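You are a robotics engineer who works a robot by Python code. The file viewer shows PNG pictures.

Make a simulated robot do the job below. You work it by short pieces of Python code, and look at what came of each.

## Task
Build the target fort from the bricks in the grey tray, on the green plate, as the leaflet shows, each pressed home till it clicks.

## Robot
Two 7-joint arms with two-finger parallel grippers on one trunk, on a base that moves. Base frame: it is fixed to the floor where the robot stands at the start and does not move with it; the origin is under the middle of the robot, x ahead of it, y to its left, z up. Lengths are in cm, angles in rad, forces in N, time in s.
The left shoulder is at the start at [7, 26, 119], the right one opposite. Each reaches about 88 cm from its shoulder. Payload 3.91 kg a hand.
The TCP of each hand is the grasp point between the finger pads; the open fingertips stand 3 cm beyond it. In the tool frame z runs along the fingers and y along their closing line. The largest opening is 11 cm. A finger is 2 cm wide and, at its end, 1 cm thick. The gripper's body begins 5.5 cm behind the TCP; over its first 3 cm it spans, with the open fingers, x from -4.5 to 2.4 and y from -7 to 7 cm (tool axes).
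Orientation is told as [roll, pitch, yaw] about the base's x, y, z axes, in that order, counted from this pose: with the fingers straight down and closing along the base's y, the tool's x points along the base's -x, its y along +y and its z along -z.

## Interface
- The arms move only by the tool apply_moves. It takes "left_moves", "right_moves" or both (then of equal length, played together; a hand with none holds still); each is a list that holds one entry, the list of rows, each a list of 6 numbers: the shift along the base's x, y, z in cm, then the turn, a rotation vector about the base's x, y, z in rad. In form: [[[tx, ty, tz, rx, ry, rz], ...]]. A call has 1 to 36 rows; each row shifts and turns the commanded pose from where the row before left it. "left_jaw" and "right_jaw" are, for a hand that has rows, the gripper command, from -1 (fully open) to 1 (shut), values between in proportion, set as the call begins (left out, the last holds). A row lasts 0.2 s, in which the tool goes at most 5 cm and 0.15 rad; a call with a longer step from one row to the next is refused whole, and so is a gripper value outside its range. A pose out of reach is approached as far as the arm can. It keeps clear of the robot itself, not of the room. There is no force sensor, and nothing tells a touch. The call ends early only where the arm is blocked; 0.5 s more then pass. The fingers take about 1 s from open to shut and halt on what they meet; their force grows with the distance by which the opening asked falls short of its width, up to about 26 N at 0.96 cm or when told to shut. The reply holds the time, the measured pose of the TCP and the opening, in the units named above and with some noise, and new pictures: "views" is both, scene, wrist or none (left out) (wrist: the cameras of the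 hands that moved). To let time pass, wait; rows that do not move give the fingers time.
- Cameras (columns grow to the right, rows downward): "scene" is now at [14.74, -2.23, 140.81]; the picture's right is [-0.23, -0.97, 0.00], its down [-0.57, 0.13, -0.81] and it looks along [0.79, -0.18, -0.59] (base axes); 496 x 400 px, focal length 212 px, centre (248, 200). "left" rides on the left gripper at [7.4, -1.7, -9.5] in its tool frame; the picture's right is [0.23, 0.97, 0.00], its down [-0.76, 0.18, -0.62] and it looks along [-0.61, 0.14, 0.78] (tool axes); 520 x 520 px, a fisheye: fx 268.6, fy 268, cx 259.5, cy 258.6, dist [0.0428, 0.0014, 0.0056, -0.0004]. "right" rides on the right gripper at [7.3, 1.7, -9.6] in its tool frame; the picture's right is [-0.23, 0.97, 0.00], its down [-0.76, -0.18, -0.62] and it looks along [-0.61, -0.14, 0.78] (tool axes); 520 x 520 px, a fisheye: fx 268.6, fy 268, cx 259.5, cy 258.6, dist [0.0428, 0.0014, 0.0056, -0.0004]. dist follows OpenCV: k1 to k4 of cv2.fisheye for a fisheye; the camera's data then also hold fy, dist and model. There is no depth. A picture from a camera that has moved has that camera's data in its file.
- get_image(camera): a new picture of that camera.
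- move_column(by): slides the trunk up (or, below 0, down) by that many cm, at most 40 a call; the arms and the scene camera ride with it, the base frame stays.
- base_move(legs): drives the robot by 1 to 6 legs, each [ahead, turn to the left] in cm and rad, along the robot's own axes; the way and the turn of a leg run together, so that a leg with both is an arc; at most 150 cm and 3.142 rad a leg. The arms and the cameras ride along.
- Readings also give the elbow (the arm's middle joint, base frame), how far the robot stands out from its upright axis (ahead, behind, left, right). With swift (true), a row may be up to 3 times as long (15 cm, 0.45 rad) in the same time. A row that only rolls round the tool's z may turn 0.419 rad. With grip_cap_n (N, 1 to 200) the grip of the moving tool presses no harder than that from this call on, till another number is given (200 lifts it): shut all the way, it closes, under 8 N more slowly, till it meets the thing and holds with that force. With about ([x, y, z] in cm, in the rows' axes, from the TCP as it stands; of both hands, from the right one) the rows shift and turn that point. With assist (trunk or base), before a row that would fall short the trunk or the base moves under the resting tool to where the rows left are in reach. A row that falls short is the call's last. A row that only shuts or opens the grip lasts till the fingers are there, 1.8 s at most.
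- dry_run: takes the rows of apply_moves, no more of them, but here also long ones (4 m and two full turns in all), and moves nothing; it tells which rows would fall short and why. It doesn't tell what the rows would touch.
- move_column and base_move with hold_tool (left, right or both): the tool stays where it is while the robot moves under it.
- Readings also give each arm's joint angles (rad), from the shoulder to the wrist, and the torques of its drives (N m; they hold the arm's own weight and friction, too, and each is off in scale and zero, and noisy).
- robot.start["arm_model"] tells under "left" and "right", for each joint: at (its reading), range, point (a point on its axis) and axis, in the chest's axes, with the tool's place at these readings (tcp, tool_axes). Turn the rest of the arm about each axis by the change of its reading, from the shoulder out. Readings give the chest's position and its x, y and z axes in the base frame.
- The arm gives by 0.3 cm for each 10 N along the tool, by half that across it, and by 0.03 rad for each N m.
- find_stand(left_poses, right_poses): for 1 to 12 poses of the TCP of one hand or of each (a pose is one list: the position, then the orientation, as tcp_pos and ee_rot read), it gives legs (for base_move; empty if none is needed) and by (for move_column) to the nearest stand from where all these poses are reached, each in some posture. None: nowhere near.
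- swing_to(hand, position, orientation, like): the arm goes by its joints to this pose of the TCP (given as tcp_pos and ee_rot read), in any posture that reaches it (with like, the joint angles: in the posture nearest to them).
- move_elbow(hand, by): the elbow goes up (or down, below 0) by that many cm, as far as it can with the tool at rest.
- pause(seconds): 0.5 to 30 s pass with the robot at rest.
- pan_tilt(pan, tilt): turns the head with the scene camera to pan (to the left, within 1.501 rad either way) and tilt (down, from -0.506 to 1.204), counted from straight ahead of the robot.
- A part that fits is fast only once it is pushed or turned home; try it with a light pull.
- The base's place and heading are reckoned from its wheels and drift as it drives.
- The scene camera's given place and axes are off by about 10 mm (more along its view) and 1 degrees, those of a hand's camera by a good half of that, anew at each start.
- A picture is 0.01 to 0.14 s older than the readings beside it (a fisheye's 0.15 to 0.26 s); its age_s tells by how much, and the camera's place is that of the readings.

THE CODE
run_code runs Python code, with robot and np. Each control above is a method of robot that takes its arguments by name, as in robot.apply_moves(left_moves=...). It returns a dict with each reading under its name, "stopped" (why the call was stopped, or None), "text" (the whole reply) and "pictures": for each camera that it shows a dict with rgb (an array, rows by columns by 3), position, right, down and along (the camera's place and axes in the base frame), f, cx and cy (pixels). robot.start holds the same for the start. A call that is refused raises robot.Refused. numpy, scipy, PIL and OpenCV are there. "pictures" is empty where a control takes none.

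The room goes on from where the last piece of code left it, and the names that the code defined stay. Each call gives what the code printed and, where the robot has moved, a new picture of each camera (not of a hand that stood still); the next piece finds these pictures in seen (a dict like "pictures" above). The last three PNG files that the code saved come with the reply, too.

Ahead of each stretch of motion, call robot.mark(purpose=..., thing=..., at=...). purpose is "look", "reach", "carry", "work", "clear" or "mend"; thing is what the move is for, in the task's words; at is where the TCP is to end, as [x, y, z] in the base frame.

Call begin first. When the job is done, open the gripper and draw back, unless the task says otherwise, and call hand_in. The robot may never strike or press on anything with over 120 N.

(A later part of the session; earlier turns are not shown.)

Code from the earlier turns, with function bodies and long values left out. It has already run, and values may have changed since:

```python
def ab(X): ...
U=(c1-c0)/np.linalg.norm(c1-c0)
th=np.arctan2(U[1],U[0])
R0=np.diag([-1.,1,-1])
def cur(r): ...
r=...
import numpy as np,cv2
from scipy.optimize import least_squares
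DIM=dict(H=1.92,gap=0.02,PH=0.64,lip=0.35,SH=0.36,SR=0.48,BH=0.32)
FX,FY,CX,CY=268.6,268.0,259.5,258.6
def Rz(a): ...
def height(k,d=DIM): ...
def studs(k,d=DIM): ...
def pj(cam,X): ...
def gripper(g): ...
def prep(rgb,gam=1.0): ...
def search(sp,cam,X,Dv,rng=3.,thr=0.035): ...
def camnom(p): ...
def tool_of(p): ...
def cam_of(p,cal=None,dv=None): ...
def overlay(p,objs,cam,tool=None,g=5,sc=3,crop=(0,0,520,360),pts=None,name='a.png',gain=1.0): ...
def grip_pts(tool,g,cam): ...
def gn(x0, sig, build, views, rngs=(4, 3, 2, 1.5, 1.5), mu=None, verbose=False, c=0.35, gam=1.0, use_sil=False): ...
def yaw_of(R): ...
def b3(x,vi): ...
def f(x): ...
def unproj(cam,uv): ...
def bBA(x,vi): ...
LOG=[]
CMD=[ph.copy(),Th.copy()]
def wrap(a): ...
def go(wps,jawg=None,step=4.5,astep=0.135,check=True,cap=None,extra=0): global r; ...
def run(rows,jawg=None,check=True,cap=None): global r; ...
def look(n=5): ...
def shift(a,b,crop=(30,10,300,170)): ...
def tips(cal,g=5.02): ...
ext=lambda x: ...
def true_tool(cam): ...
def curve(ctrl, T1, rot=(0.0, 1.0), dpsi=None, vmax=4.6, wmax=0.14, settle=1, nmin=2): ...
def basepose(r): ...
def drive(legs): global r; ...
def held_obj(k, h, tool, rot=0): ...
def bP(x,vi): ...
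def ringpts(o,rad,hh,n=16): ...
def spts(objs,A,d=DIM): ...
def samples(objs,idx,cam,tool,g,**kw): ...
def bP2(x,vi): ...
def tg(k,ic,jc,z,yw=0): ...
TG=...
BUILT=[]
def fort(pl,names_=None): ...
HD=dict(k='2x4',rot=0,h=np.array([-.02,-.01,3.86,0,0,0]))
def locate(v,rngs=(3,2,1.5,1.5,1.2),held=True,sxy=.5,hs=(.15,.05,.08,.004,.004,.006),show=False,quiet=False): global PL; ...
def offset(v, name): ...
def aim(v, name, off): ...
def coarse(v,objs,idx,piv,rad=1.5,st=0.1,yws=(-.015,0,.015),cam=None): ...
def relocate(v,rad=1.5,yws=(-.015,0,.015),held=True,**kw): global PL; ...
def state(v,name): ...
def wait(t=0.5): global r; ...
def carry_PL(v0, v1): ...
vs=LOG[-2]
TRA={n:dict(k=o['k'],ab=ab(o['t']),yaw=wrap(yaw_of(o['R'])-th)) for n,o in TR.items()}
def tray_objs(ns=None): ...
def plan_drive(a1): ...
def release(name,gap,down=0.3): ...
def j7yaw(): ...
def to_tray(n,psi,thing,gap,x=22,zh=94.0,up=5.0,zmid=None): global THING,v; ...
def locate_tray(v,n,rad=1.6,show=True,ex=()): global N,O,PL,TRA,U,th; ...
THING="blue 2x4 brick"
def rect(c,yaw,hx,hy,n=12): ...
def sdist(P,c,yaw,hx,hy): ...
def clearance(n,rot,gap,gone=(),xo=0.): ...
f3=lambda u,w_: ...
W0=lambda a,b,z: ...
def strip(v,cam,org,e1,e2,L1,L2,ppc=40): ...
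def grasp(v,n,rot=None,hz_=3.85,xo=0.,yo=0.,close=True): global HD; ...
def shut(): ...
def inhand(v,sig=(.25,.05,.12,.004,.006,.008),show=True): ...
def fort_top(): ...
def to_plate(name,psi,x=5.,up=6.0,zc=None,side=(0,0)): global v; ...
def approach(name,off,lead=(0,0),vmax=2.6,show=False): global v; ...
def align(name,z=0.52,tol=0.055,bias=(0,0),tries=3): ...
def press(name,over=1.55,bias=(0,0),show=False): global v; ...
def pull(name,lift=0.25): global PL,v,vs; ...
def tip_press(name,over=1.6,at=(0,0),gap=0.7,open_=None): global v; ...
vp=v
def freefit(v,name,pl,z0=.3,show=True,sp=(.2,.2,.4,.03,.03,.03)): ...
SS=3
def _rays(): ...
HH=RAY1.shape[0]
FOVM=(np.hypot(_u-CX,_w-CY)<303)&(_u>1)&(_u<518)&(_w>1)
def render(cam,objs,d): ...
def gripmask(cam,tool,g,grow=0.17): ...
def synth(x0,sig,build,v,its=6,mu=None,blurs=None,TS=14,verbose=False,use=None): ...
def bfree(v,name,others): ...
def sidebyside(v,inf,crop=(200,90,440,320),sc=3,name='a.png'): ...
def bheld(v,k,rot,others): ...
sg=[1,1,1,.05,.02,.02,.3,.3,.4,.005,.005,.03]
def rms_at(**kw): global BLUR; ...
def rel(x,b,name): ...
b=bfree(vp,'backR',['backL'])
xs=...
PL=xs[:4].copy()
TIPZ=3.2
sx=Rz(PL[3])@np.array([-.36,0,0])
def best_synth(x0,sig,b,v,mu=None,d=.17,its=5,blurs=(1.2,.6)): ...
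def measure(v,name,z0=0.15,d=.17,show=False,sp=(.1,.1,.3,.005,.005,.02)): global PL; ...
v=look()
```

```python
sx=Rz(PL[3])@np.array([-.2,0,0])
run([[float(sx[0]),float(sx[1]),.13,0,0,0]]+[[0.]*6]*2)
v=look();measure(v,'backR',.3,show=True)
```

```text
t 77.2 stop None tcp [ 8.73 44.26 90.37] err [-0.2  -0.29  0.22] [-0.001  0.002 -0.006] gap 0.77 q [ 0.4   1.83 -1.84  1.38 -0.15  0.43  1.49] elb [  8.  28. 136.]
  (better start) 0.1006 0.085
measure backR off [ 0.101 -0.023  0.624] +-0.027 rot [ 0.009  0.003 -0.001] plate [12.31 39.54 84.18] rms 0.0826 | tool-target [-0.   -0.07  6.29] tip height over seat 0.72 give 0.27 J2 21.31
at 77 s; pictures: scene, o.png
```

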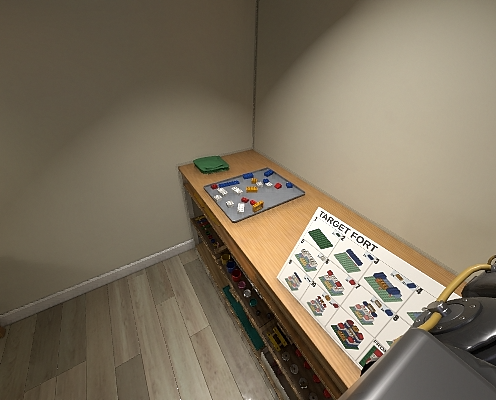

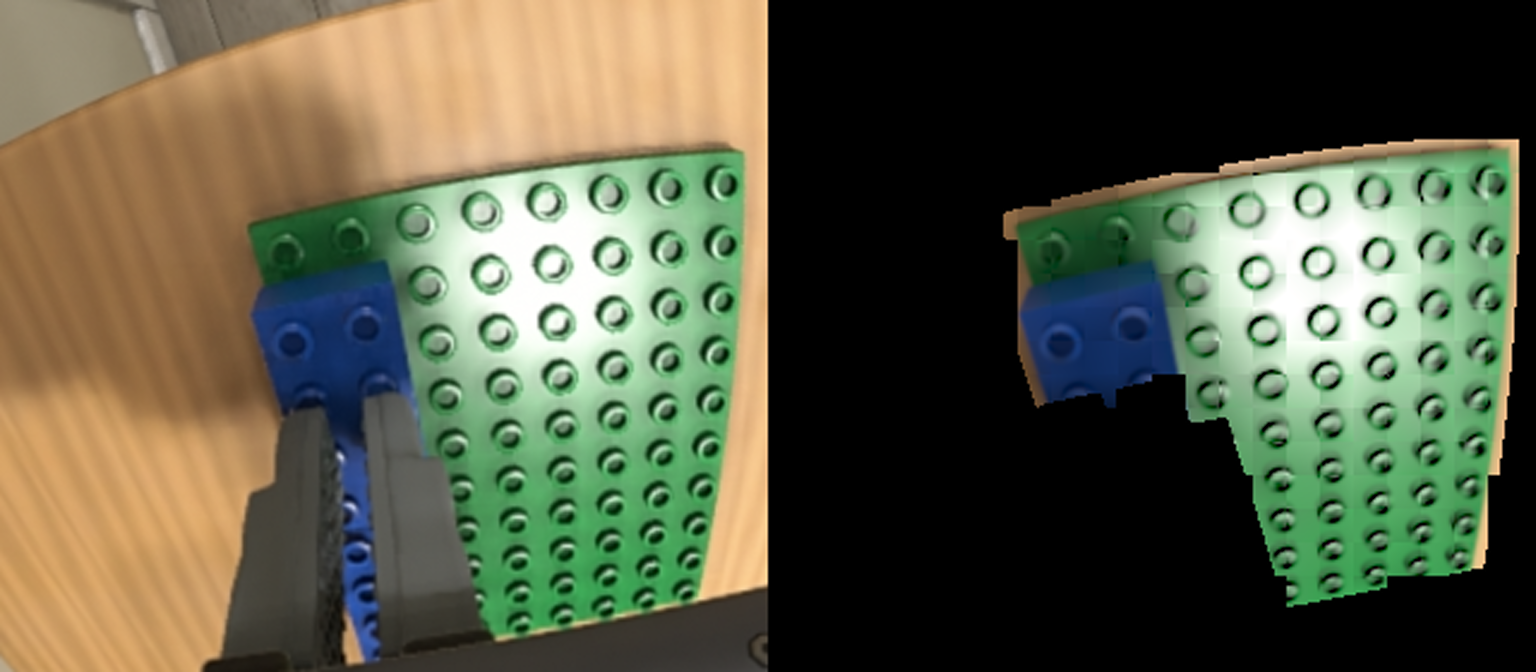

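```python
def prealign(x0,sig,build,v,rad=6,its=2,nfort=None,verbose=False):
    x=np.array(x0,float);sig=np.array(sig,float);free=np.arange(6);mu=x.copy()
    G=np.log(cv2.GaussianBlur(v['rgb'][:HH].astype(np.float32).mean(2),(0,0),.6)+12)
    for it in range(its):
        cam,objs,idx,d,tool,g=build(x,0);dep,cls,oid,ang=render(cam,objs,d);gd=gripmask(cam,tool,g);nf=nfort or len(objs)-1
        lut=np.zeros(16,np.float32);lut[[8,11]]=-1;lut[7]=-.35;lut[6]=.15
        T=cv2.GaussianBlur(lut[cls%16].reshape(HH,SS,520,SS).mean((1,3)),(0,0),.9);o1=oid[SS//2::SS,SS//2::SS];d1=dep[SS//2::SS,SS//2::SS];c1=cls[SS//2::SS,SS//2::SS]%16
        Xs=[];Qs=[];Ws=[];Os=[]
        for i in range(nf):
            o=objs[i];S=(studs(o['k'],d)+[0,0,d['SH']/2]);Sw=S@o['R'].T+o['t'];uv=pj(cam,Sw);L=np.linalg.norm(Sw-cam[0],axis=1)
            for s_,(u,w_),l in zip(S,uv,L):
                h=int(round(0.62*FX/l));ui,wi=int(round(u)),int(round(w_))
                if ui-h-rad<0 or wi-h-rad<0 or ui+h+rad>519 or wi+h+rad>=HH or not FOVM[wi,ui]: continue
                sl=(slice(wi-h,wi+h+1),slice(ui-h,ui+h+1))
                if (gd[sl]<d1[sl]).any() or (o1[sl]==i).mean()<.8 or c1[wi,ui]<6 or o1[wi,ui]!=i: continue
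                R_=cv2.matchTemplate(G[wi-h-rad:wi+h+rad+1,ui-h-rad:ui+h+rad+1],T[sl],cv2.TM_CCOEFF_NORMED);a,b_=np.unravel_index(R_.argmax(),R_.shape)
                if R_[a,b_]<.5 or a in (0,2*rad) or b_ in (0,2*rad): continue
                pb=lambda p,q,r_:.5*(p-r_)/(p-2*q+r_)
                Xs.append(s_);Os.append(i);Qs.append([u+b_-rad+pb(*R_[a,b_-1:b_+2]),w_+a-rad+pb(*R_[a-1:a+2,b_])]);Ws.append(R_[a,b_])
        if len(Xs)<5: print('  prealign: few studs',len(Xs));return x,0,9
        Xs,Qs,Os=np.array(Xs),np.array(Qs),np.array(Os)
        def f(y):
            z=x.copy();z[:6]=y;c2,ob,*_=build(z,0);Ro=np.array([o['R'] for o in ob]);to=np.array([o['t'] for o in ob])
            e=pj(c2,np.einsum('nij,nj->ni',Ro[Os],Xs)+to[Os])-Qs;return e
        sol=least_squares(lambda y:np.r_[f(y).ravel(),.5*(y-mu[:6])/sig[:6]],x[:6],loss='soft_l1',f_scale=.5);x[:6]=sol.x;e=np.linalg.norm(f(sol.x),axis=1)
        if verbose: print(len(Xs),np.median(e).round(2),ab(x[:3]).round(2))
    return x,len(Xs),np.median(e)
def best_synth(x0,sig,b,v,mu=None,d=None,its=5,blurs=(1.0,.5)):
    x,n,e=prealign(x0,sig,b,v);x,inf=synth(x,sig,b,v,its=its,blurs=list(blurs),mu=mu);inf['pre']=(n,round(float(e),2));return x,inf
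PL=LOG[-2]['PL'].copy();b=bfree(v,'backR',['backL']);prealign(np.r_[PL,0,0,0,0,.3,0,0,0],[1,1,.3,.05,.01,.01],b,v,verbose=True)
measure(v,'backR',.3)
```

```text
25 0.15 [12.35 39.42 84.55]
42 0.26 [12.4  39.4  84.63]
measure backR off [0.112 0.034 0.381] +-0.032 rot [-0.    -0.014  0.006] plate [12.36 39.41 84.5 ] rms 0.0568 | tool-target [0.   0.09 5.97] tip height over seat 0.40 give 0.27 J2 21.31
at 77 s; pictures: none, as the robot has not moved
```

```python
SAMP=[]
def locate(v,held=True,hs=(.06,.03,.06,.005,.005,.006),show=False,quiet=False,keep=True,**kw):
    global PL
    def b(x,vi):
        cam=cam_of(v,dv=np.r_[0,0,0,x[4:6],0]);tool=true_tool(cam);objs=fort(x[:4])
        if held: objs.append(held_obj(HD['k'],x[6:12],tool,HD['rot']))
        return cam,objs,range(len(objs)),DIM,tool,v['g']+0.1
    x0=np.r_[PL,0,0,HD['h']];mu=x0.copy();mu[6:]=HD['h0'];sig=np.r_[1,1,.3,.05,.007,.007,np.array(hs)*held]
    x,n,e=prealign(x0,sig,b,v,nfort=len(BUILT)+1)
    if held and hs[2]>.1: x,_=gn(x,np.r_[np.zeros(6),hs],lambda x,vi:(lambda q:(q[0],q[1],[len(q[1])-1])+q[3:])(b(x,vi)),[v],rngs=(5,4,3,2),mu=mu)
    x,inf=synth(x,sig,b,v,its=5,blurs=[1,.5],mu=mu)
    cam,objs,_,_,tool,g=b(x,0);PL=x[:4].copy()
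    if held: HD['h']=x[6:12].copy()
    v.update(tool=tool,PL=PL.copy(),cam=cam,objs=objs,xs=x,rms=inf['rms'],h=HD['h'].copy())
    if not quiet: print('  locate: plate',ab(PL[:3]).round(2),round(wrap(PL[3]-th-np.pi),3),'tilt',x[4:6].round(3),'held',x[6:].round(3) if held else '','studs',n,'%.2f rms %.4f step %.3f'%(e,inf['rms'],np.abs(inf['step']).max()))
    if show: sidebyside(v,inf,(110,30,450,330),2.3,'o.png')
    return v
def plcmd(v):
    # the plate's pose if the tool stood exactly at its commanded pose
    t=v['tool'];dy=wrap(yaw_of(v['cmd'][1]@R0.T)-yaw_of(t[1]@R0.T))
    return np.r_[v['cmd'][0]+Rz(dy)@(v['PL'][:3]-t[0]),v['PL'][3]+dy]
def sample(v,name,w=1.):
    d,dy,_=offset(v,name);SAMP.append((w,Rz(v['PL'][3]).T@(v['cmd'][0]-SAMP0[0])-d,wrap(yaw_of(v['cmd'][1]@R0.T)-SAMP0[1])-dy))
    print('  samples',[(s_[1].round(3).tolist(),round(float(s_[2]),4)) for s_ in SAMP])
def newsamples(v):
    global SAMP,SAMP0
    SAMP=[];SAMP0=(v['cmd'][0].copy(),yaw_of(v['cmd'][1]@R0.T))
def aim_mean(off):
    w=np.array([s_[0] for s_ in SAMP]);m=sum(s_[0]*s_[1] for s_ in SAMP)/w.sum();my=sum(s_[0]*s_[2] for s_ in SAMP)/w.sum()
    return SAMP0[0]+Rz(PL[3])@(m+np.array(off)),Rz(SAMP0[1]+my)@R0
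BIAS=np.array([-.036,-.033,-.035])   # reading of a seated piece, in tool x, y and up
def bias_pl():
    b_=Rz(PL[3]).T@(CMD[1]@np.r_[BIAS[:2],0]);return np.r_[b_[:2],BIAS[2]]
print(bias_pl())
tl=v['tool'];o=v['objs'][-1];give=0.27
p=CMD[0]+[0,0,give]+(o['t']+[0,0,4.0]-tl[0]);p[:2]-=(Rz(PL[3])@np.array([-.3,0,0]))[:2]
robot.mark(purpose="mend",thing=THING,at=[float(x) for x in p])
run(curve([np.r_[p[:2],CMD[0][2]+.8]],CMD[1],nmin=1,settle=0))
run([[0.]*6],jawg=4.3,check=False)
run(curve([p],CMD[1],vmax=1.4,settle=0))
run([[0.]*6],jawg=0,check=False)
run([[0,0,.3,0,0,0]]+[[0.]*6]*2)
HD['h']=np.array([0,-.015,4.0,0,0,0]);HD['h0']=HD['h'].copy()
v=locate(look(),hs=(.3,.05,.2,.005,.005,.006),show=True);HD['h0']=HD['h'].copy();state(v,'backR');newsamples(v);sample(v,'backR')
```

```text
[-0.0362  0.0328 -0.035 ]
t 77.9 stop None tcp [ 8.53 44.13 90.94] err [-0.06 -0.12 -0.01] [ 0.002  0.004 -0.005] gap 0.77 q [ 0.39  1.85 -1.84  1.4  -0.15  0.43  1.49] elb [  7.  28. 136.]
t 78.7 stop None tcp [ 8.51 44.14 90.91] err [-0.07 -0.14 -0.04] [ 0.002  0.004 -0.005] gap 4.27 q [ 0.39  1.85 -1.84  1.4  -0.15  0.43  1.49] elb [  7.  28. 137.]
t 79.8 stop None tcp [ 8.68 44.23 88.74] err [ 0.12 -0.11 -0.09] [ 0.002  0.001 -0.005] gap 4.27 q [ 0.41  1.79 -1.88  1.36 -0.11  0.42  1.51] elb [  8.  29. 135.]
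t 80.5 stop None tcp [ 8.51 44.09 88.83] err [-0.1 -0.1 -0. ] [ 0.002  0.001 -0.005] gap 3.07 q [ 0.41  1.79 -1.88  1.36 -0.11  0.42  1.51] elb [  8.  29. 135.]
t 81.2 stop None tcp [ 8.55 44.01 89.07] err [-0.11 -0.01 -0.06] [ 0.003  0.004 -0.003] gap 3.07 q [ 0.4   1.8  -1.88  1.36 -0.12  0.42  1.5 ] elb [  8.  29. 135.]
  locate: plate [12.12 39.45 84.41] -0.065 tilt [-0.004 -0.002] held [-0.083 -0.019  3.998  0.004 -0.011 -0.   ] studs 28 0.27 rms 0.0561 step 0.002
  offset [0.116 0.019 0.625] yaw 0.0054 tilt [ 0.0109 -0.0056] | cmd-true z 0.10 torq [-0.64, 24.5, 0.73, -3.71, -0.06, -0.07, 0.04]
  samples [([-0.116, -0.019, -0.625], -0.0054)]
at 81 s; pictures: scene, right, o.png
```

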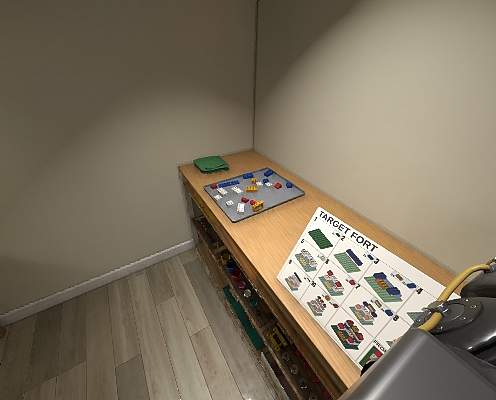

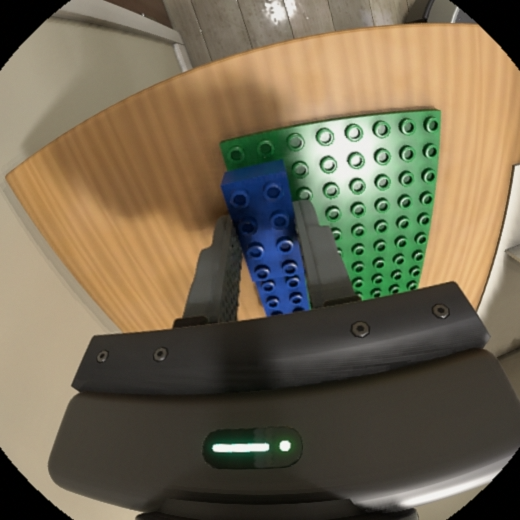

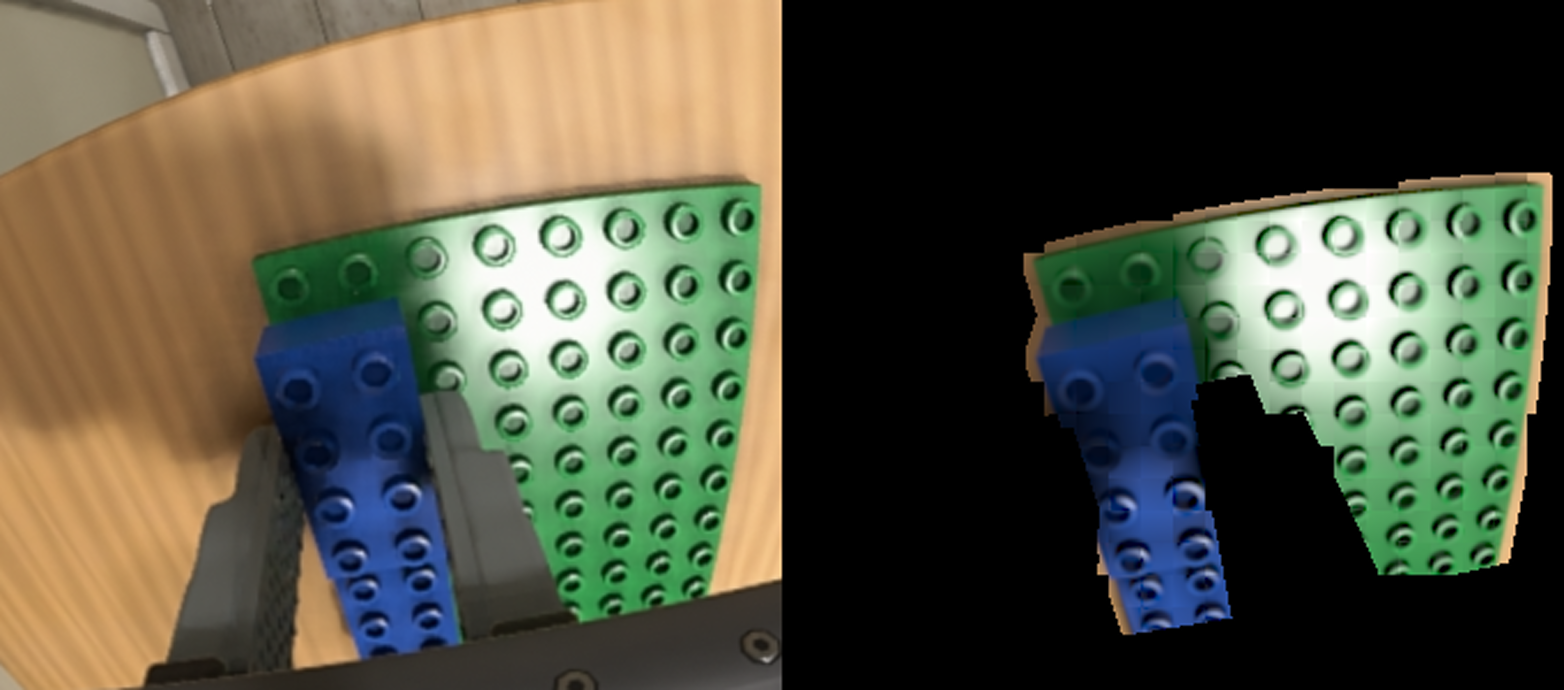

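```python
def enter(name,push=(0,0),depth=-0.15,show=False,zl=0.56):
    global v
    off=bias_pl()+np.r_[push,0];p,T=aim_mean(off+[0,0,zl]);dz=zl-depth;n=int(np.ceil(dz/.3))
    robot.mark(purpose="work",thing=THING,at=[float(x) for x in p-[0,0,zl]])
    run(curve([p],T,nmin=1,settle=0)+[[0,0,-.04,0,0,0]]+[[0,0,-(dz-.04)/n,0,0,0]]*n+[[0.]*6]*2)
    v=locate(look(),show=show);return report(v,name)
def report(v,name):
    d,dy,tl=offset(v,name);d=d-bias_pl()
    print('  >> %s: off %s yaw %.4f tilt %s | give %.2f J2 %.1f | grip z %.3f'%(name,d.round(3),dy,tl.round(3),np.mean([v['read'][0][2],v['tool'][0][2]])-v['cmd'][0][2],v['r']['right_joint torques'][1],HD['h'][2]));return d
def push(name,dz,show=False,step=.3):
    global v,PL
    n=int(np.ceil(dz/step));run([[0,0,-dz/n,0,0,0]]*n+[[0.]*6]*2,check=False)
    v=locate(look(),hs=(.1,.03,.2,.005,.01,.006),show=show);return report(v,name)
d=enter('backR',push=(-.06,0))
```

```text
t 82.7 stop None tcp [ 8.65 44.08 88.54] err [-0.18 -0.11  0.22] [ 0.001  0.002 -0.008] gap 3.07 q [ 0.41  1.79 -1.88  1.35 -0.11  0.42  1.52] elb [  8.  29. 134.]
  locate: plate [12.27 39.49 84.36] -0.07 tilt [-0.004 -0.002] held [-0.087 -0.022  3.994  0.007 -0.013 -0.001] studs 30 0.21 rms 0.0570 step 0.001
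  >> backR: off [-0.021 -0.014  0.291] yaw 0.0022 tilt [ 0.013 -0.009] | give 0.25 J2 20.5 | grip z 3.994
at 83 s; pictures: scene, right
```

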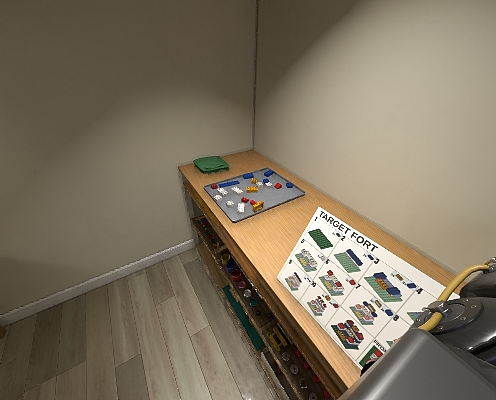

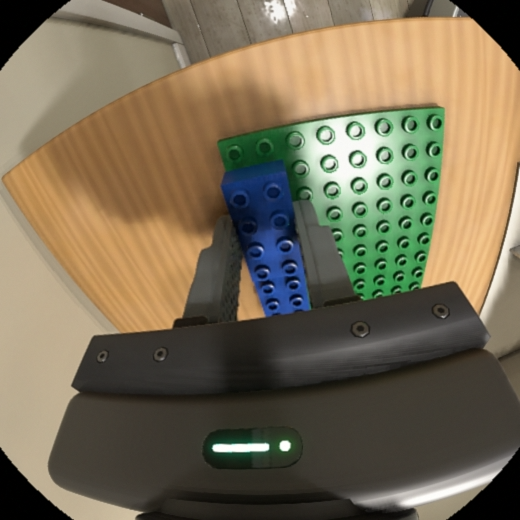

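```python
d=push('backR',1.35)
```

```text
t 84.2 stop None tcp [ 8.79 44.17 88.34] err [-0.01 -0.1   1.37] [-0.001 -0.003 -0.008] gap 3.07 q [ 0.41  1.77 -1.9   1.33 -0.09  0.42  1.53] elb [  8.  29. 134.]
  locate: plate [12.39 39.38 84.42] -0.071 tilt [-0.006 -0.001] held [-0.058 -0.01   3.947 -0.002 -0.004 -0.001] studs 30 0.22 rms 0.0575 step 0.000
  >> backR: off [-0.004 -0.008 -0.019] yaw 0.0025 tilt [ 0.005 -0.007] | give 1.35 J2 11.1 | grip z 3.947
at 84 s; pictures: scene, right
```

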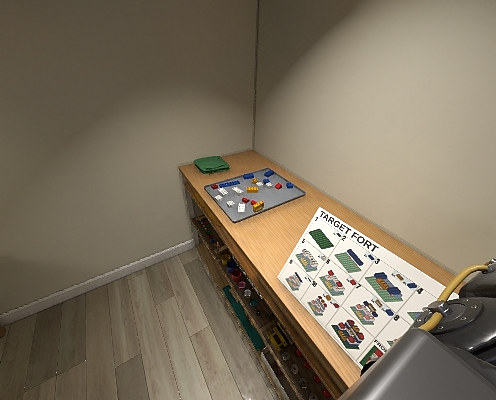

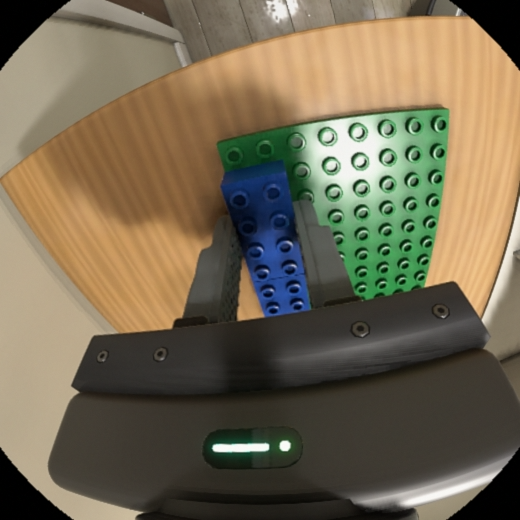

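```python
def pull(name,lift=0.2):
    global v,PL,vs,DOWN
    vs=v;give=float(np.mean([v['read'][0][2],v['tool'][0][2]])-CMD[0][2]);dz=give+lift;n=int(np.ceil(dz/.6))
    run([[0,0,dz/n,0,0,0]]*n+[[0.]*6]*2,check=False)
    v=look();PL=carry_PL(vs,v);v=locate(v);d=report(v,name)
    rise=np.mean([v['read'][0][2],v['tool'][0][2]])-np.mean([vs['read'][0][2],vs['tool'][0][2]]);print('  pull: hand rose %.2f, piece over its seat %.3f'%(rise,d[2]))
    DOWN=lift+0.05;PL[2]=84.43;return abs(d[2])<0.08
if pull('backR'):
    release('backR',4.6,down=DOWN)
    v=to_tray('B3',TRA['B3']['yaw']+np.pi,"blue 2x4 brick",4.6,x=20)
```

```text
t 85.4 stop None tcp [ 8.73 44.12 88.43] err [-0.09 -0.09 -0.09] [ 0.002  0.004 -0.009] gap 3.07 q [ 0.41  1.78 -1.88  1.35 -0.11  0.42  1.52] elb [  8.  29. 134.]
  locate: plate [12.38 39.52 84.51] -0.071 tilt [-0.01  -0.008] held [-0.06  -0.011  3.95  -0.002 -0.004 -0.   ] studs 30 0.25 rms 0.0572 step 0.000
  >> backR: off [-0.007 -0.007 -0.021] yaw 0.0020 tilt [ 0.005 -0.007] | give -0.11 J2 25.7 | grip z 3.950
  pull: hand rose 0.09, piece over its seat -0.021
t 86.0 stop None tcp [ 8.67 44.24 88.27] err [-0.07 -0.23 -0.  ] [ 0.     0.    -0.008] gap 3.07 q [ 0.41  1.78 -1.89  1.35 -0.1   0.42  1.52] elb [  8.  29. 134.]
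t 86.5 stop None tcp [ 8.72 44.14 88.17] err [-0.09 -0.11 -0.1 ] [ 0.001 -0.002 -0.008] gap 4.59 q [ 0.41  1.78 -1.89  1.35 -0.1   0.41  1.52] elb [  8.  29. 134.]
t 90.2 stop None tcp [23.84 48.88 93.94] err [-0.   -0.05 -0.06] [ 0.     0.    -0.001] gap 4.59 q [-0.48  1.79 -0.72  1.1  -0.43  0.62 -0.36] elb [ 16.  29. 135.]
drive t 95.0 None base [ 93.616 -34.348   0.001] tcp [113.48  48.98  93.95] err [-0.32  0.14 -0.05] [-0.001  0.001 -0.008]
t 95.5 tcp [113.49  48.99  93.94] err [-0.31  0.14 -0.06]
tray: coarse 0.81/0.69 shift [-1.132 -0.225  0.017 -0.003] tilt [ 0.0016 -0.0046] own [-0.018  0.026 -0.002] max other [0.024 0.026 0.006] n 461 med 0.22 inl 0.76 base [ 94.389 -33.804   0.004]
at 96 s; pictures: scene, right, left, o.png
```

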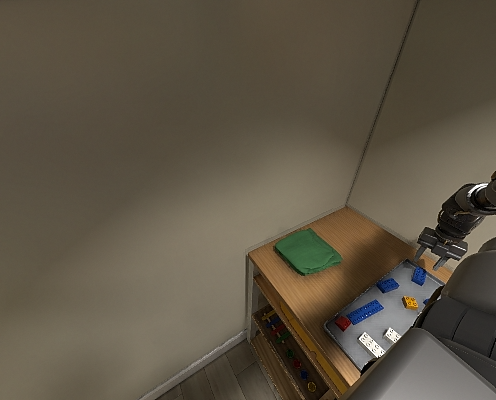

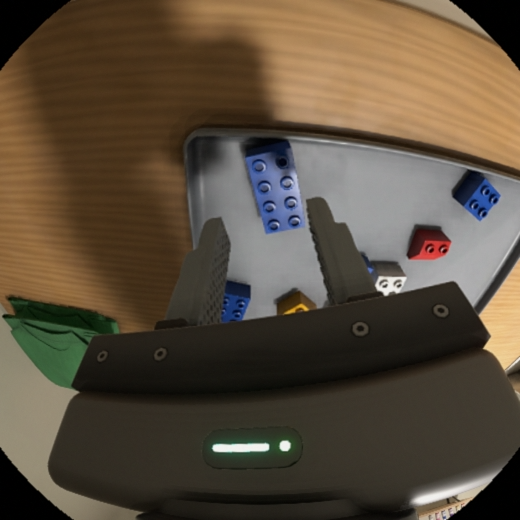

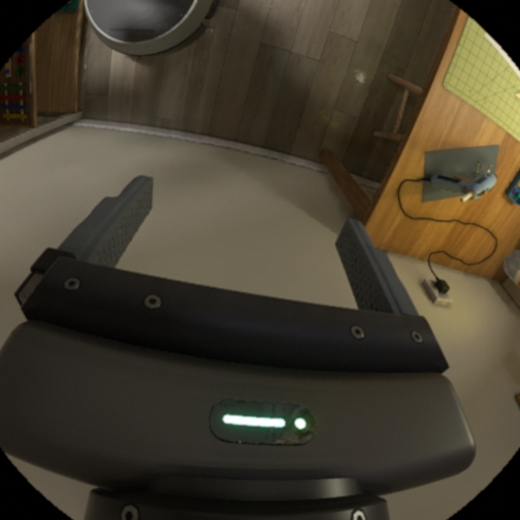

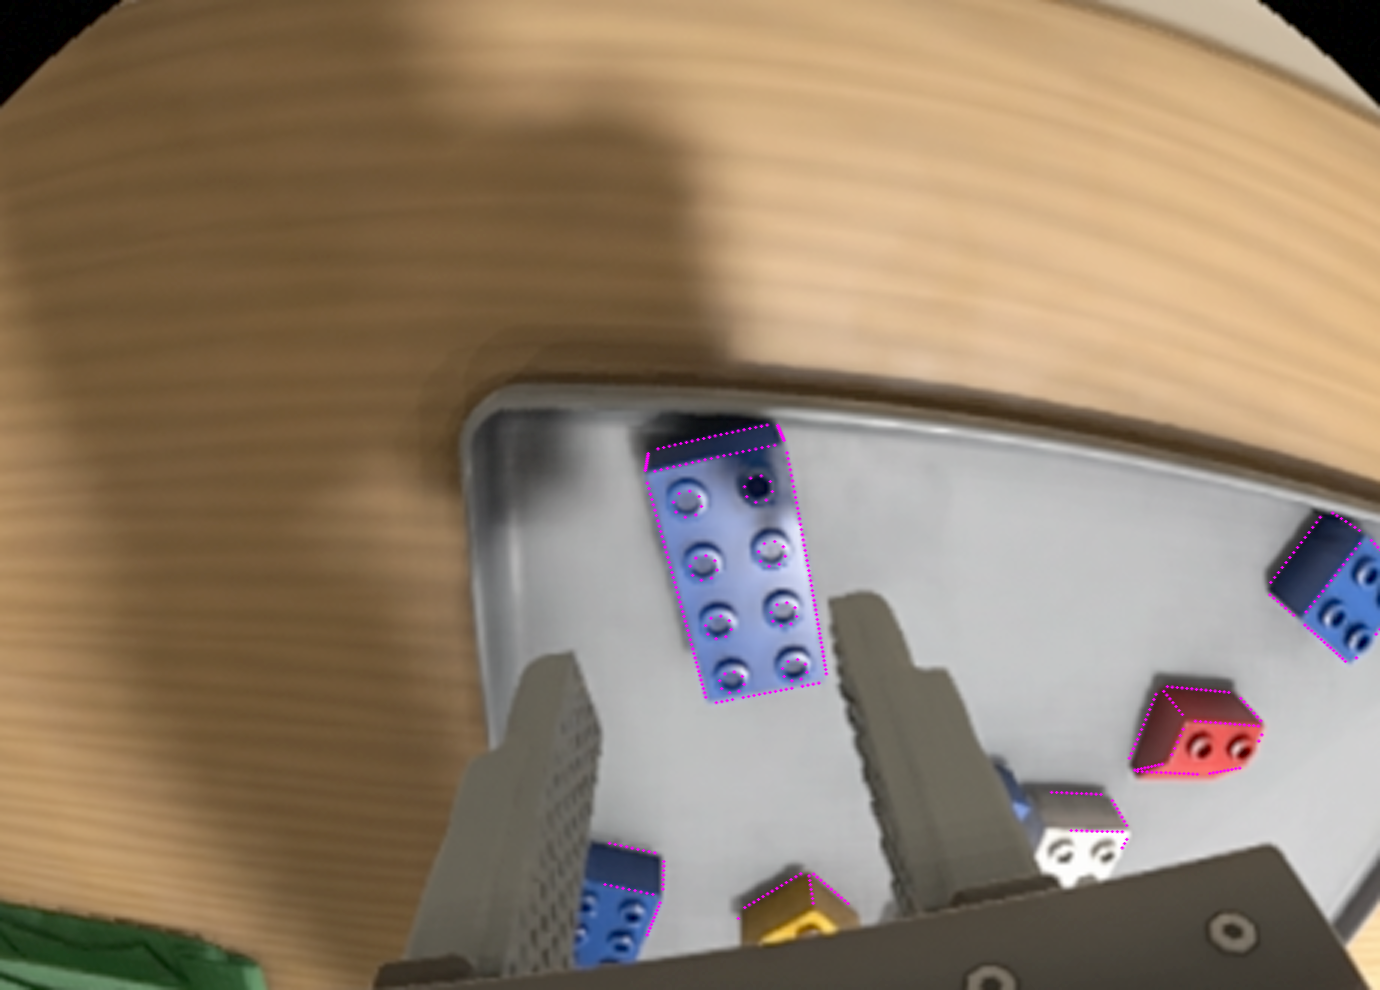

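```python
def inhand(v,sig=(.25,.05,.12,.004,.006,.008),show=True):
    cam=cam_of(v);tool=true_tool(cam)
    def b(x,vi): return cam,[held_obj(HD['k'],x,tool,HD['rot'])],[0],DIM,tool,v['g']+.1
    x,inf=gn(HD['h'],sig,b,[v],rngs=(5,4,3,2,1.5,1.2),mu=HD['h0'])
    x2,i2=synth(x,sig,b,v,its=3,mu=HD['h0']);HD['h']=x2.copy();HD['h0']=x2.copy()
    print('in hand: edges',x.round(3),'n',inf['n'],'med %.2f inl %.2f'%(inf['med'],inf['inl']),'| render',x2.round(3),'rms %.3f'%i2['rms'],'gap',v['g'])
    if show: overlay(v,b(x2,0)[1],cam,tool,v['g']+.1,3,(160,110,370,320),name='h.png',gain=1.5)
    return abs(x2[1])<.1 and inf['inl']>.55
def approach(name,off,lead=(0,0),vmax=2.6,show=False):
    global v
    newsamples(v);sample(v,name,0.5)
    p,T=aim(v,name,np.array(off)+bias_pl());dz=CMD[0][2]-p[2];ld=Rz(PL[3])@np.r_[lead,0]
    run(curve([p+ld*1.6+[0,0,dz*.95],p+ld*1.6+[0,0,dz*.6],p+ld*.8+[0,0,dz*.2],p],T,rot=(0,.5),vmax=vmax,settle=2,nmin=1))
    v=locate(look(),show=show);HD['h0']=HD['h'].copy();sample(v,name);return report(v,name)
v=grasp(v,'B3',0,hz_=4.0)
v=to_plate('sideL',np.pi/2,side=(0,-.5))
```

```text
grasp shift [-0.98 -0.21 -5.76] turn 0.003 rot 2
t 96.8 stop None tcp [113.61  49.24  88.16] err [-0.21 -0.01 -0.08] [-0.001  0.001 -0.011] gap 4.59 q [-1.    1.68 -0.19  1.   -0.46  0.58 -0.42] elb [106.  30. 129.]
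t 98.7 stop None tcp [113.71  49.19  88.12] err [-0.16  0.09 -0.12] [-0.001  0.001 -0.011] gap 3.05 q [-1.02  1.68 -0.18  1.   -0.45  0.58 -0.41] elb [106.  30. 129.]
in hand: edges [-0.019 -0.012  4.021  0.     0.     0.001] n 180 med 0.20 inl 0.84 | render [-0.019 -0.015  4.028 -0.001 -0.01  -0.004] rms 0.062 gap 3.05
t 100.7 stop None tcp [100.33  39.4   94.44] err [-0.1   0.09 -0.02] [-0.003  0.004 -0.01 ] gap 3.05 q [ 0.    1.98 -1.62  1.7   0.04  0.28  0.06] elb [102.  28. 142.]
drive t 104.9 None base [ 13.335 -35.215  -0.025] tcp [16.69 38.27 94.47] err [-0.4  -0.29  0.01] [-0.003  0.004 -0.001]
t 105.4 tcp [16.84 38.24 94.44] err [-0.29 -0.18 -0.02]
coarse [0.1 0. ] 0 score 0.77 next 0.54
  locate: plate [12.54 39.49 84.39] -0.072 tilt [ 0.004 -0.005] held [-0.007 -0.014  4.02  -0.003 -0.009 -0.002] studs 56 0.37 rms 0.0702 step 0.003
  offset [ 0.537 -1.606  6.023] yaw -0.0133 tilt [-0.0021  0.0084] | cmd-true z 0.03 torq [0.68, 25.02, -0.56, -2.43, 0.01, -0.13, -0.01]
at 105 s; pictures: scene, right, left, h.png, o.png
```

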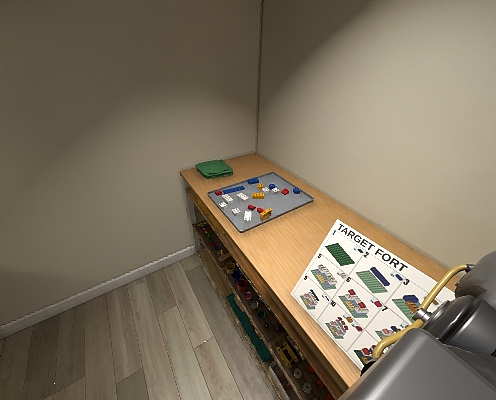

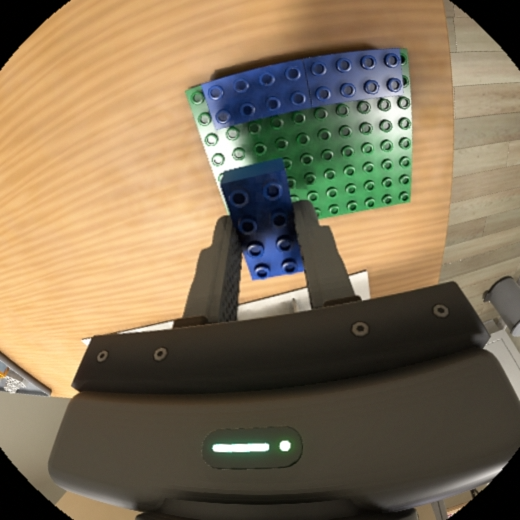

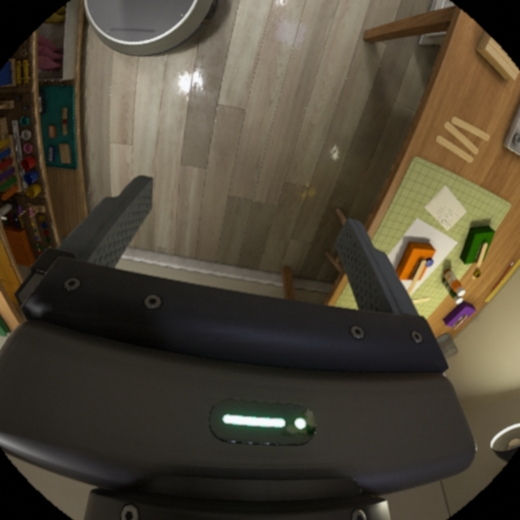

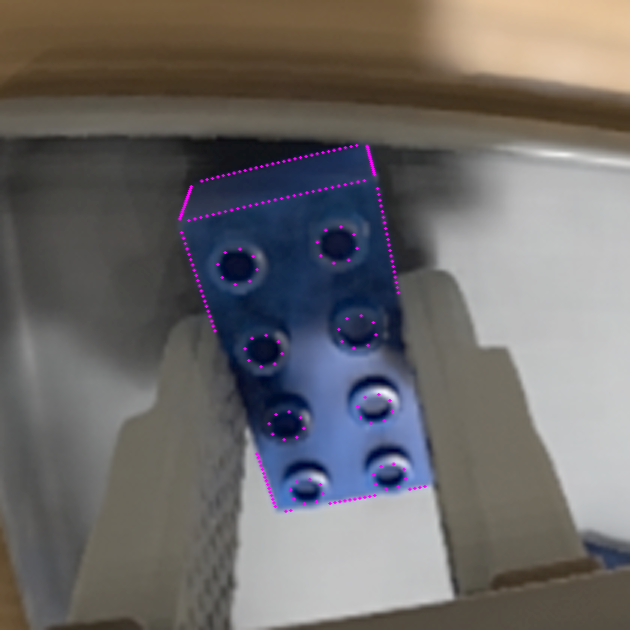

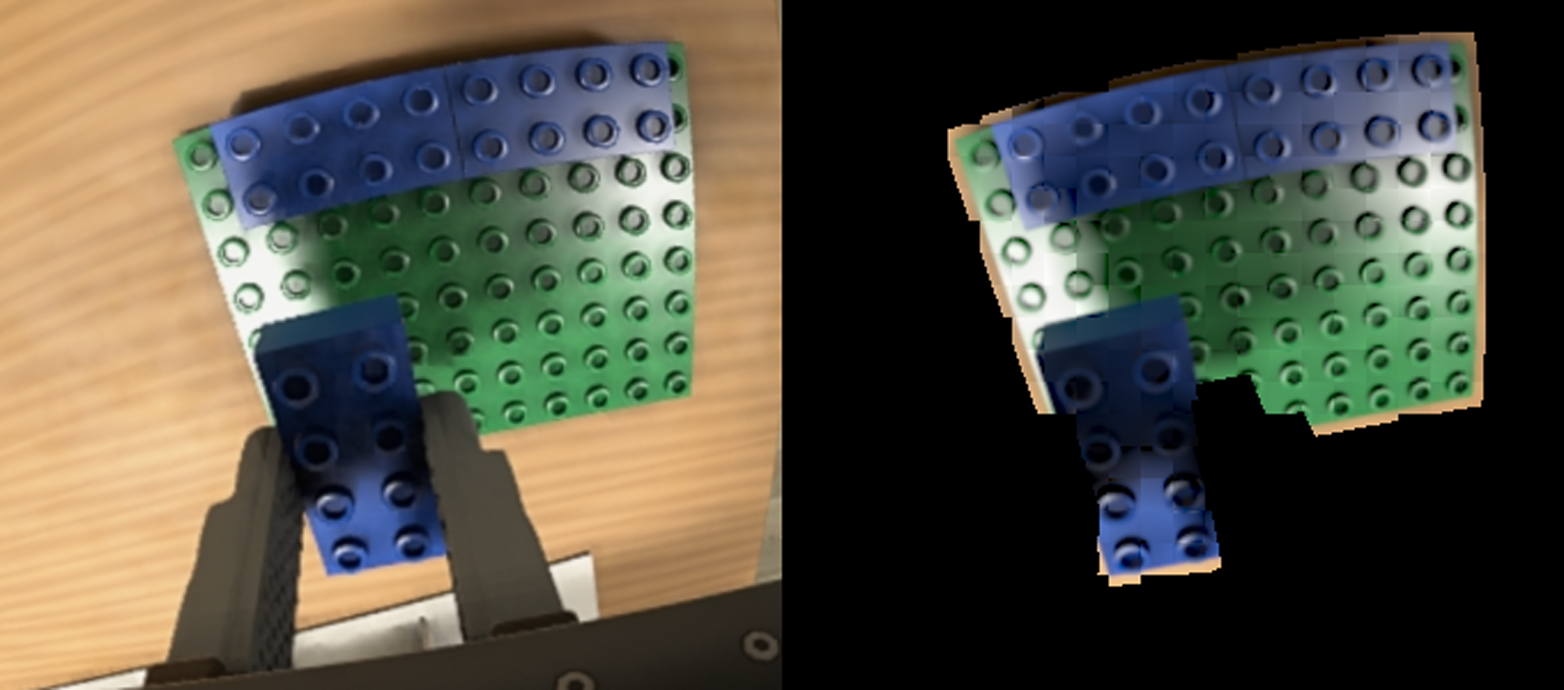

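```python
d=approach('sideL',[0,-.25,.8],lead=(0,-.35))
if abs(d[0])<.3 and -.5<d[1]<-.03 and .55<d[2]<1.1:
    d=enter('sideL',push=(0,.04),show=True)
```

```text
samples [([-0.537, 1.606, -6.023], 0.0133)]
t 107.5 stop None tcp [17.24 39.71 89.19] err [-0.29 -0.31 -0.01] [-0.001  0.004 -0.009] gap 3.05 q [ 0.    1.84 -1.6   1.56  0.03  0.28  0.06] elb [ 19.  28. 137.]
  locate: plate [12.53 39.51 84.39] -0.073 tilt [ 0.002 -0.006] held [-0.019 -0.019  4.04  -0.001 -0.009 -0.001] studs 35 0.22 rms 0.0741 step 0.001
  samples [([-0.537, 1.606, -6.023], 0.0133), ([-0.644, 1.591, -5.994], 0.0181)]
  >> sideL: off [ 0.106 -0.235  0.771] yaw -0.0048 tilt [-0.     0.009] | give -0.02 J2 25.5 | grip z 4.040
t 109.0 stop None tcp [17.28 40.07 88.74] err [-0.24 -0.38  0.47] [ 0.     0.    -0.005] gap 3.05 q [ 0.    1.82 -1.61  1.53  0.04  0.29  0.05] elb [ 18.  28. 137.]
  locate: plate [12.69 39.59 84.34] -0.077 tilt [ 0.001 -0.006] held [-0.02  -0.022  4.042  0.001 -0.009 -0.002] studs 35 0.26 rms 0.0736 step 0.001
  >> sideL: off [0.111 0.007 0.386] yaw 0.0074 tilt [0.007 0.009] | give 0.47 J2 20.5 | grip z 4.042
at 109 s; pictures: scene, right, o.png
```

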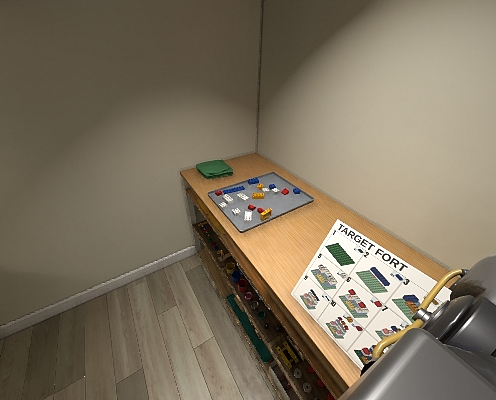

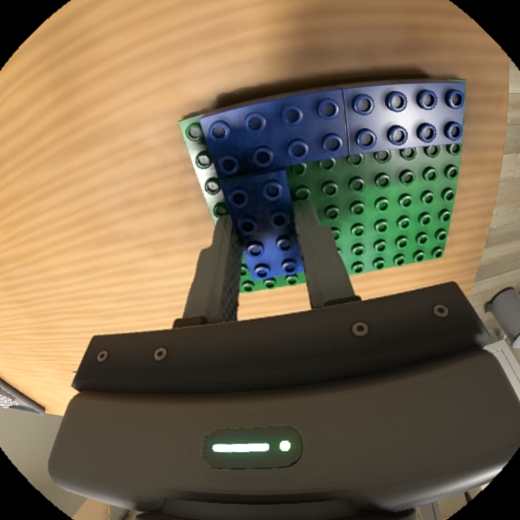

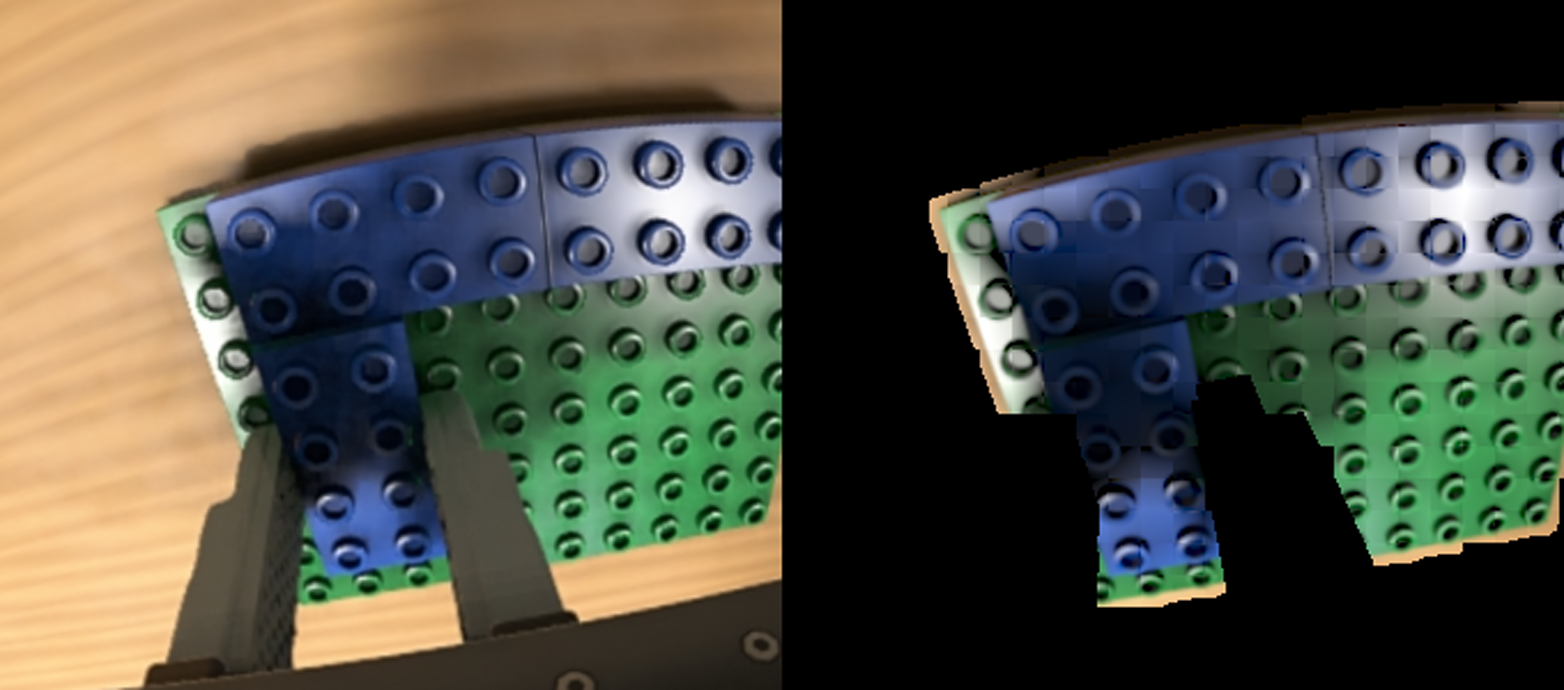

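```python
HIST=[]
def hop(name,z=.56,gain=1.0,push=(0,0)):
    # from a light touch or a hover: go to z over the seat with the side error taken out
    global v
    d,dy,_=offset(v,name);d=d-bias_pl();give=np.mean([v['read'][0][2],v['tool'][0][2]])-v['cmd'][0][2];touch=d[2]<.45
    zc=aim_mean([0,0,z+BIAS[2]])[0][2];lat=Rz(PL[3])@np.r_[-gain*d[:2]+push,0]
    rows=[]
    if touch: rows.append([0,0,float(zc-CMD[0][2]),0,0,0]);rows.append([float(lat[0]),float(lat[1]),0,0,0,float(-dy*.7)])
    else: rows.append([float(lat[0]),float(lat[1]),float(zc-CMD[0][2]),0,0,float(-dy*.7)])
    run(rows+[[0.]*6]*2,check=False)
    v=locate(look());sample(v,name);return report(v,name)
robot.mark(purpose="mend",thing=THING,at=[float(x) for x in CMD[0]+[0,0,.5]])
d=hop('sideL')
```

```text
t 109.9 stop None tcp [17.33 39.96 88.98] err [-0.37 -0.33  0.  ] [-0.002  0.005 -0.007] gap 3.05 q [-0.    1.83 -1.6   1.55  0.02  0.29  0.06] elb [ 19.  28. 137.]
  locate: plate [12.72 39.64 84.41] -0.079 tilt [ 0.002 -0.006] held [-0.033 -0.028  4.059  0.003 -0.011 -0.001] studs 35 0.20 rms 0.0725 step 0.002
  samples [([-0.537, 1.606, -6.023], 0.0133), ([-0.644, 1.591, -5.994], 0.0181), ([-0.79, 1.744, -6.001], 0.0111)]
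  >> sideL: off [ 0.06  -0.119  0.557] yaw 0.0003 tilt [0.003 0.01 ] | give 0.01 J2 25.3 | grip z 4.059
at 110 s; pictures: scene
```

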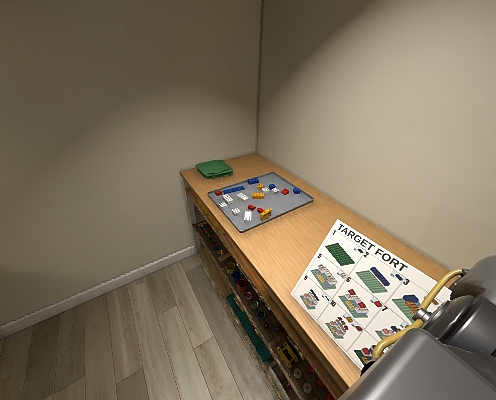

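```python
d=hop('sideL',gain=.9)
```

```text
t 110.6 stop None tcp [17.41 40.21 88.99] err [-0.26 -0.42  0.01] [-0.     0.006 -0.007] gap 3.05 q [-0.    1.83 -1.6   1.54  0.02  0.29  0.06] elb [ 18.  28. 137.]
  locate: plate [12.6  39.62 84.38] -0.078 tilt [ 0.002 -0.005] held [-0.026 -0.02   4.05   0.001 -0.01  -0.002] studs 36 0.21 rms 0.0734 step 0.003
  samples [([-0.537, 1.606, -6.023], 0.0133), ([-0.644, 1.591, -5.994], 0.0181), ([-0.79, 1.744, -6.001], 0.0111), ([-0.726, 1.779, -5.987], 0.0114)]
  >> sideL: off [-0.057 -0.046  0.544] yaw -0.0002 tilt [0.001 0.01 ] | give -0.02 J2 25.4 | grip z 4.050
at 111 s; pictures: scene
```

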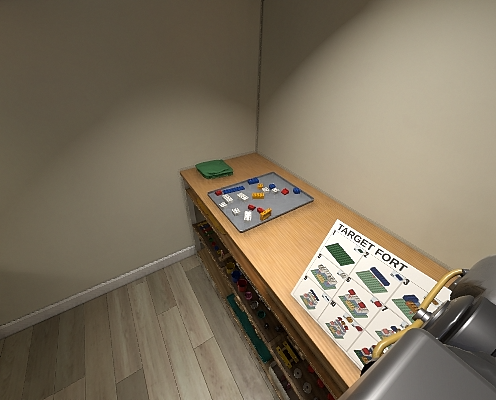

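```python
def column(by):
    global r
    z0=r['chest position'][2];r=robot.move_column(by=float(by));CMD[0]=CMD[0]+[0,0,by];p,T=cur(r)
    print('column t',r['t'],r['stopped'],'chest',z0,'->',r['chest position'][2],r['trunk travel left (down, up)'],'tcp',ab(p).round(2),'err',(p-CMD[0]).round(2))
robot.mark(purpose="work",thing=THING,at=[float(x) for x in CMD[0]-[0,0,.54]])
column(-0.6)
v=locate(look());d=report(v,'sideL')
```

```text
column t 111.5 None chest 130.01 -> 129.6 [-80.4, 13.6] tcp [17.34 40.09 88.77] err [-0.38 -0.36  0.39]
  locate: plate [12.68 39.71 84.29] -0.077 tilt [ 0.001 -0.006] held [-0.01  -0.017  4.031  0.    -0.008 -0.002] studs 36 0.23 rms 0.0752 step 0.002
  >> sideL: off [ 0.004 -0.014  0.3  ] yaw 0.0004 tilt [0.001 0.007] | give 0.30 J2 22.7 | grip z 4.031
at 112 s; pictures: scene, left
```

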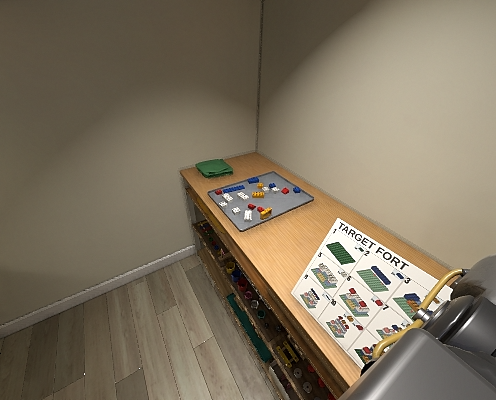

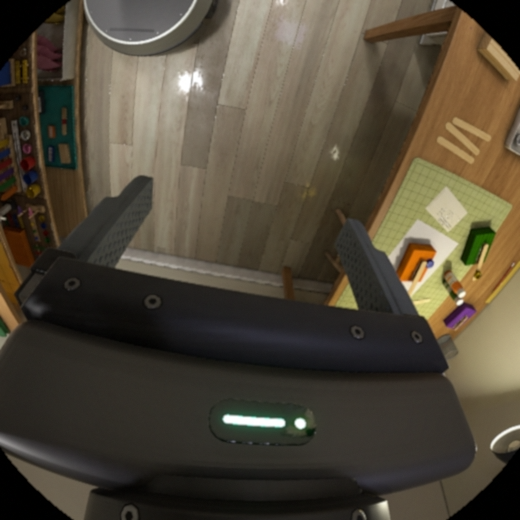

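```python
def seat(name,first=1.45,more=.3,tries=2):
    d=push(name,first)
    while d[2]>.1 and tries and HD['h'][2]>TIPZ+.55:
        d=push(name,more);tries-=1
    return d[2]<.1
ok=seat('sideL') and pull('sideL',.3);print(ok)
```

```text
t 113.0 stop None tcp [17.37 40.14 88.27] err [-0.33 -0.38  1.34] [-0.012 -0.004 -0.005] gap 3.08 q [ 0.    1.82 -1.6   1.53  0.02  0.28  0.06] elb [ 19.  28. 136.]
  locate: plate [12.58 39.72 84.26] -0.079 tilt [ 0.003 -0.005] held [-0.012 -0.015  3.982  0.002 -0.02  -0.001] studs 38 0.28 rms 0.0744 step 0.001
  >> sideL: off [ 0.01  -0.     0.001] yaw 0.0009 tilt [0.003 0.008] | give 1.31 J2 10.5 | grip z 3.982
t 114.1 stop None tcp [17.56 40.12 88.55] err [-0.19 -0.26  0.01] [-0.002  0.006 -0.006] gap 3.08 q [-0.    1.83 -1.6   1.54  0.02  0.29  0.06] elb [ 18.  28. 136.]
  locate: plate [12.74 39.75 84.45] -0.079 tilt [-0.01  -0.012] held [-0.004 -0.015  3.973  0.002 -0.018 -0.   ] studs 39 0.35 rms 0.0736 step 0.001
  >> sideL: off [0.011 0.009 0.004] yaw -0.0001 tilt [0.003 0.006] | give -0.07 J2 25.9 | grip z 3.973
  pull: hand rose 0.23, piece over its seat 0.004
True
at 114 s; pictures: scene
```

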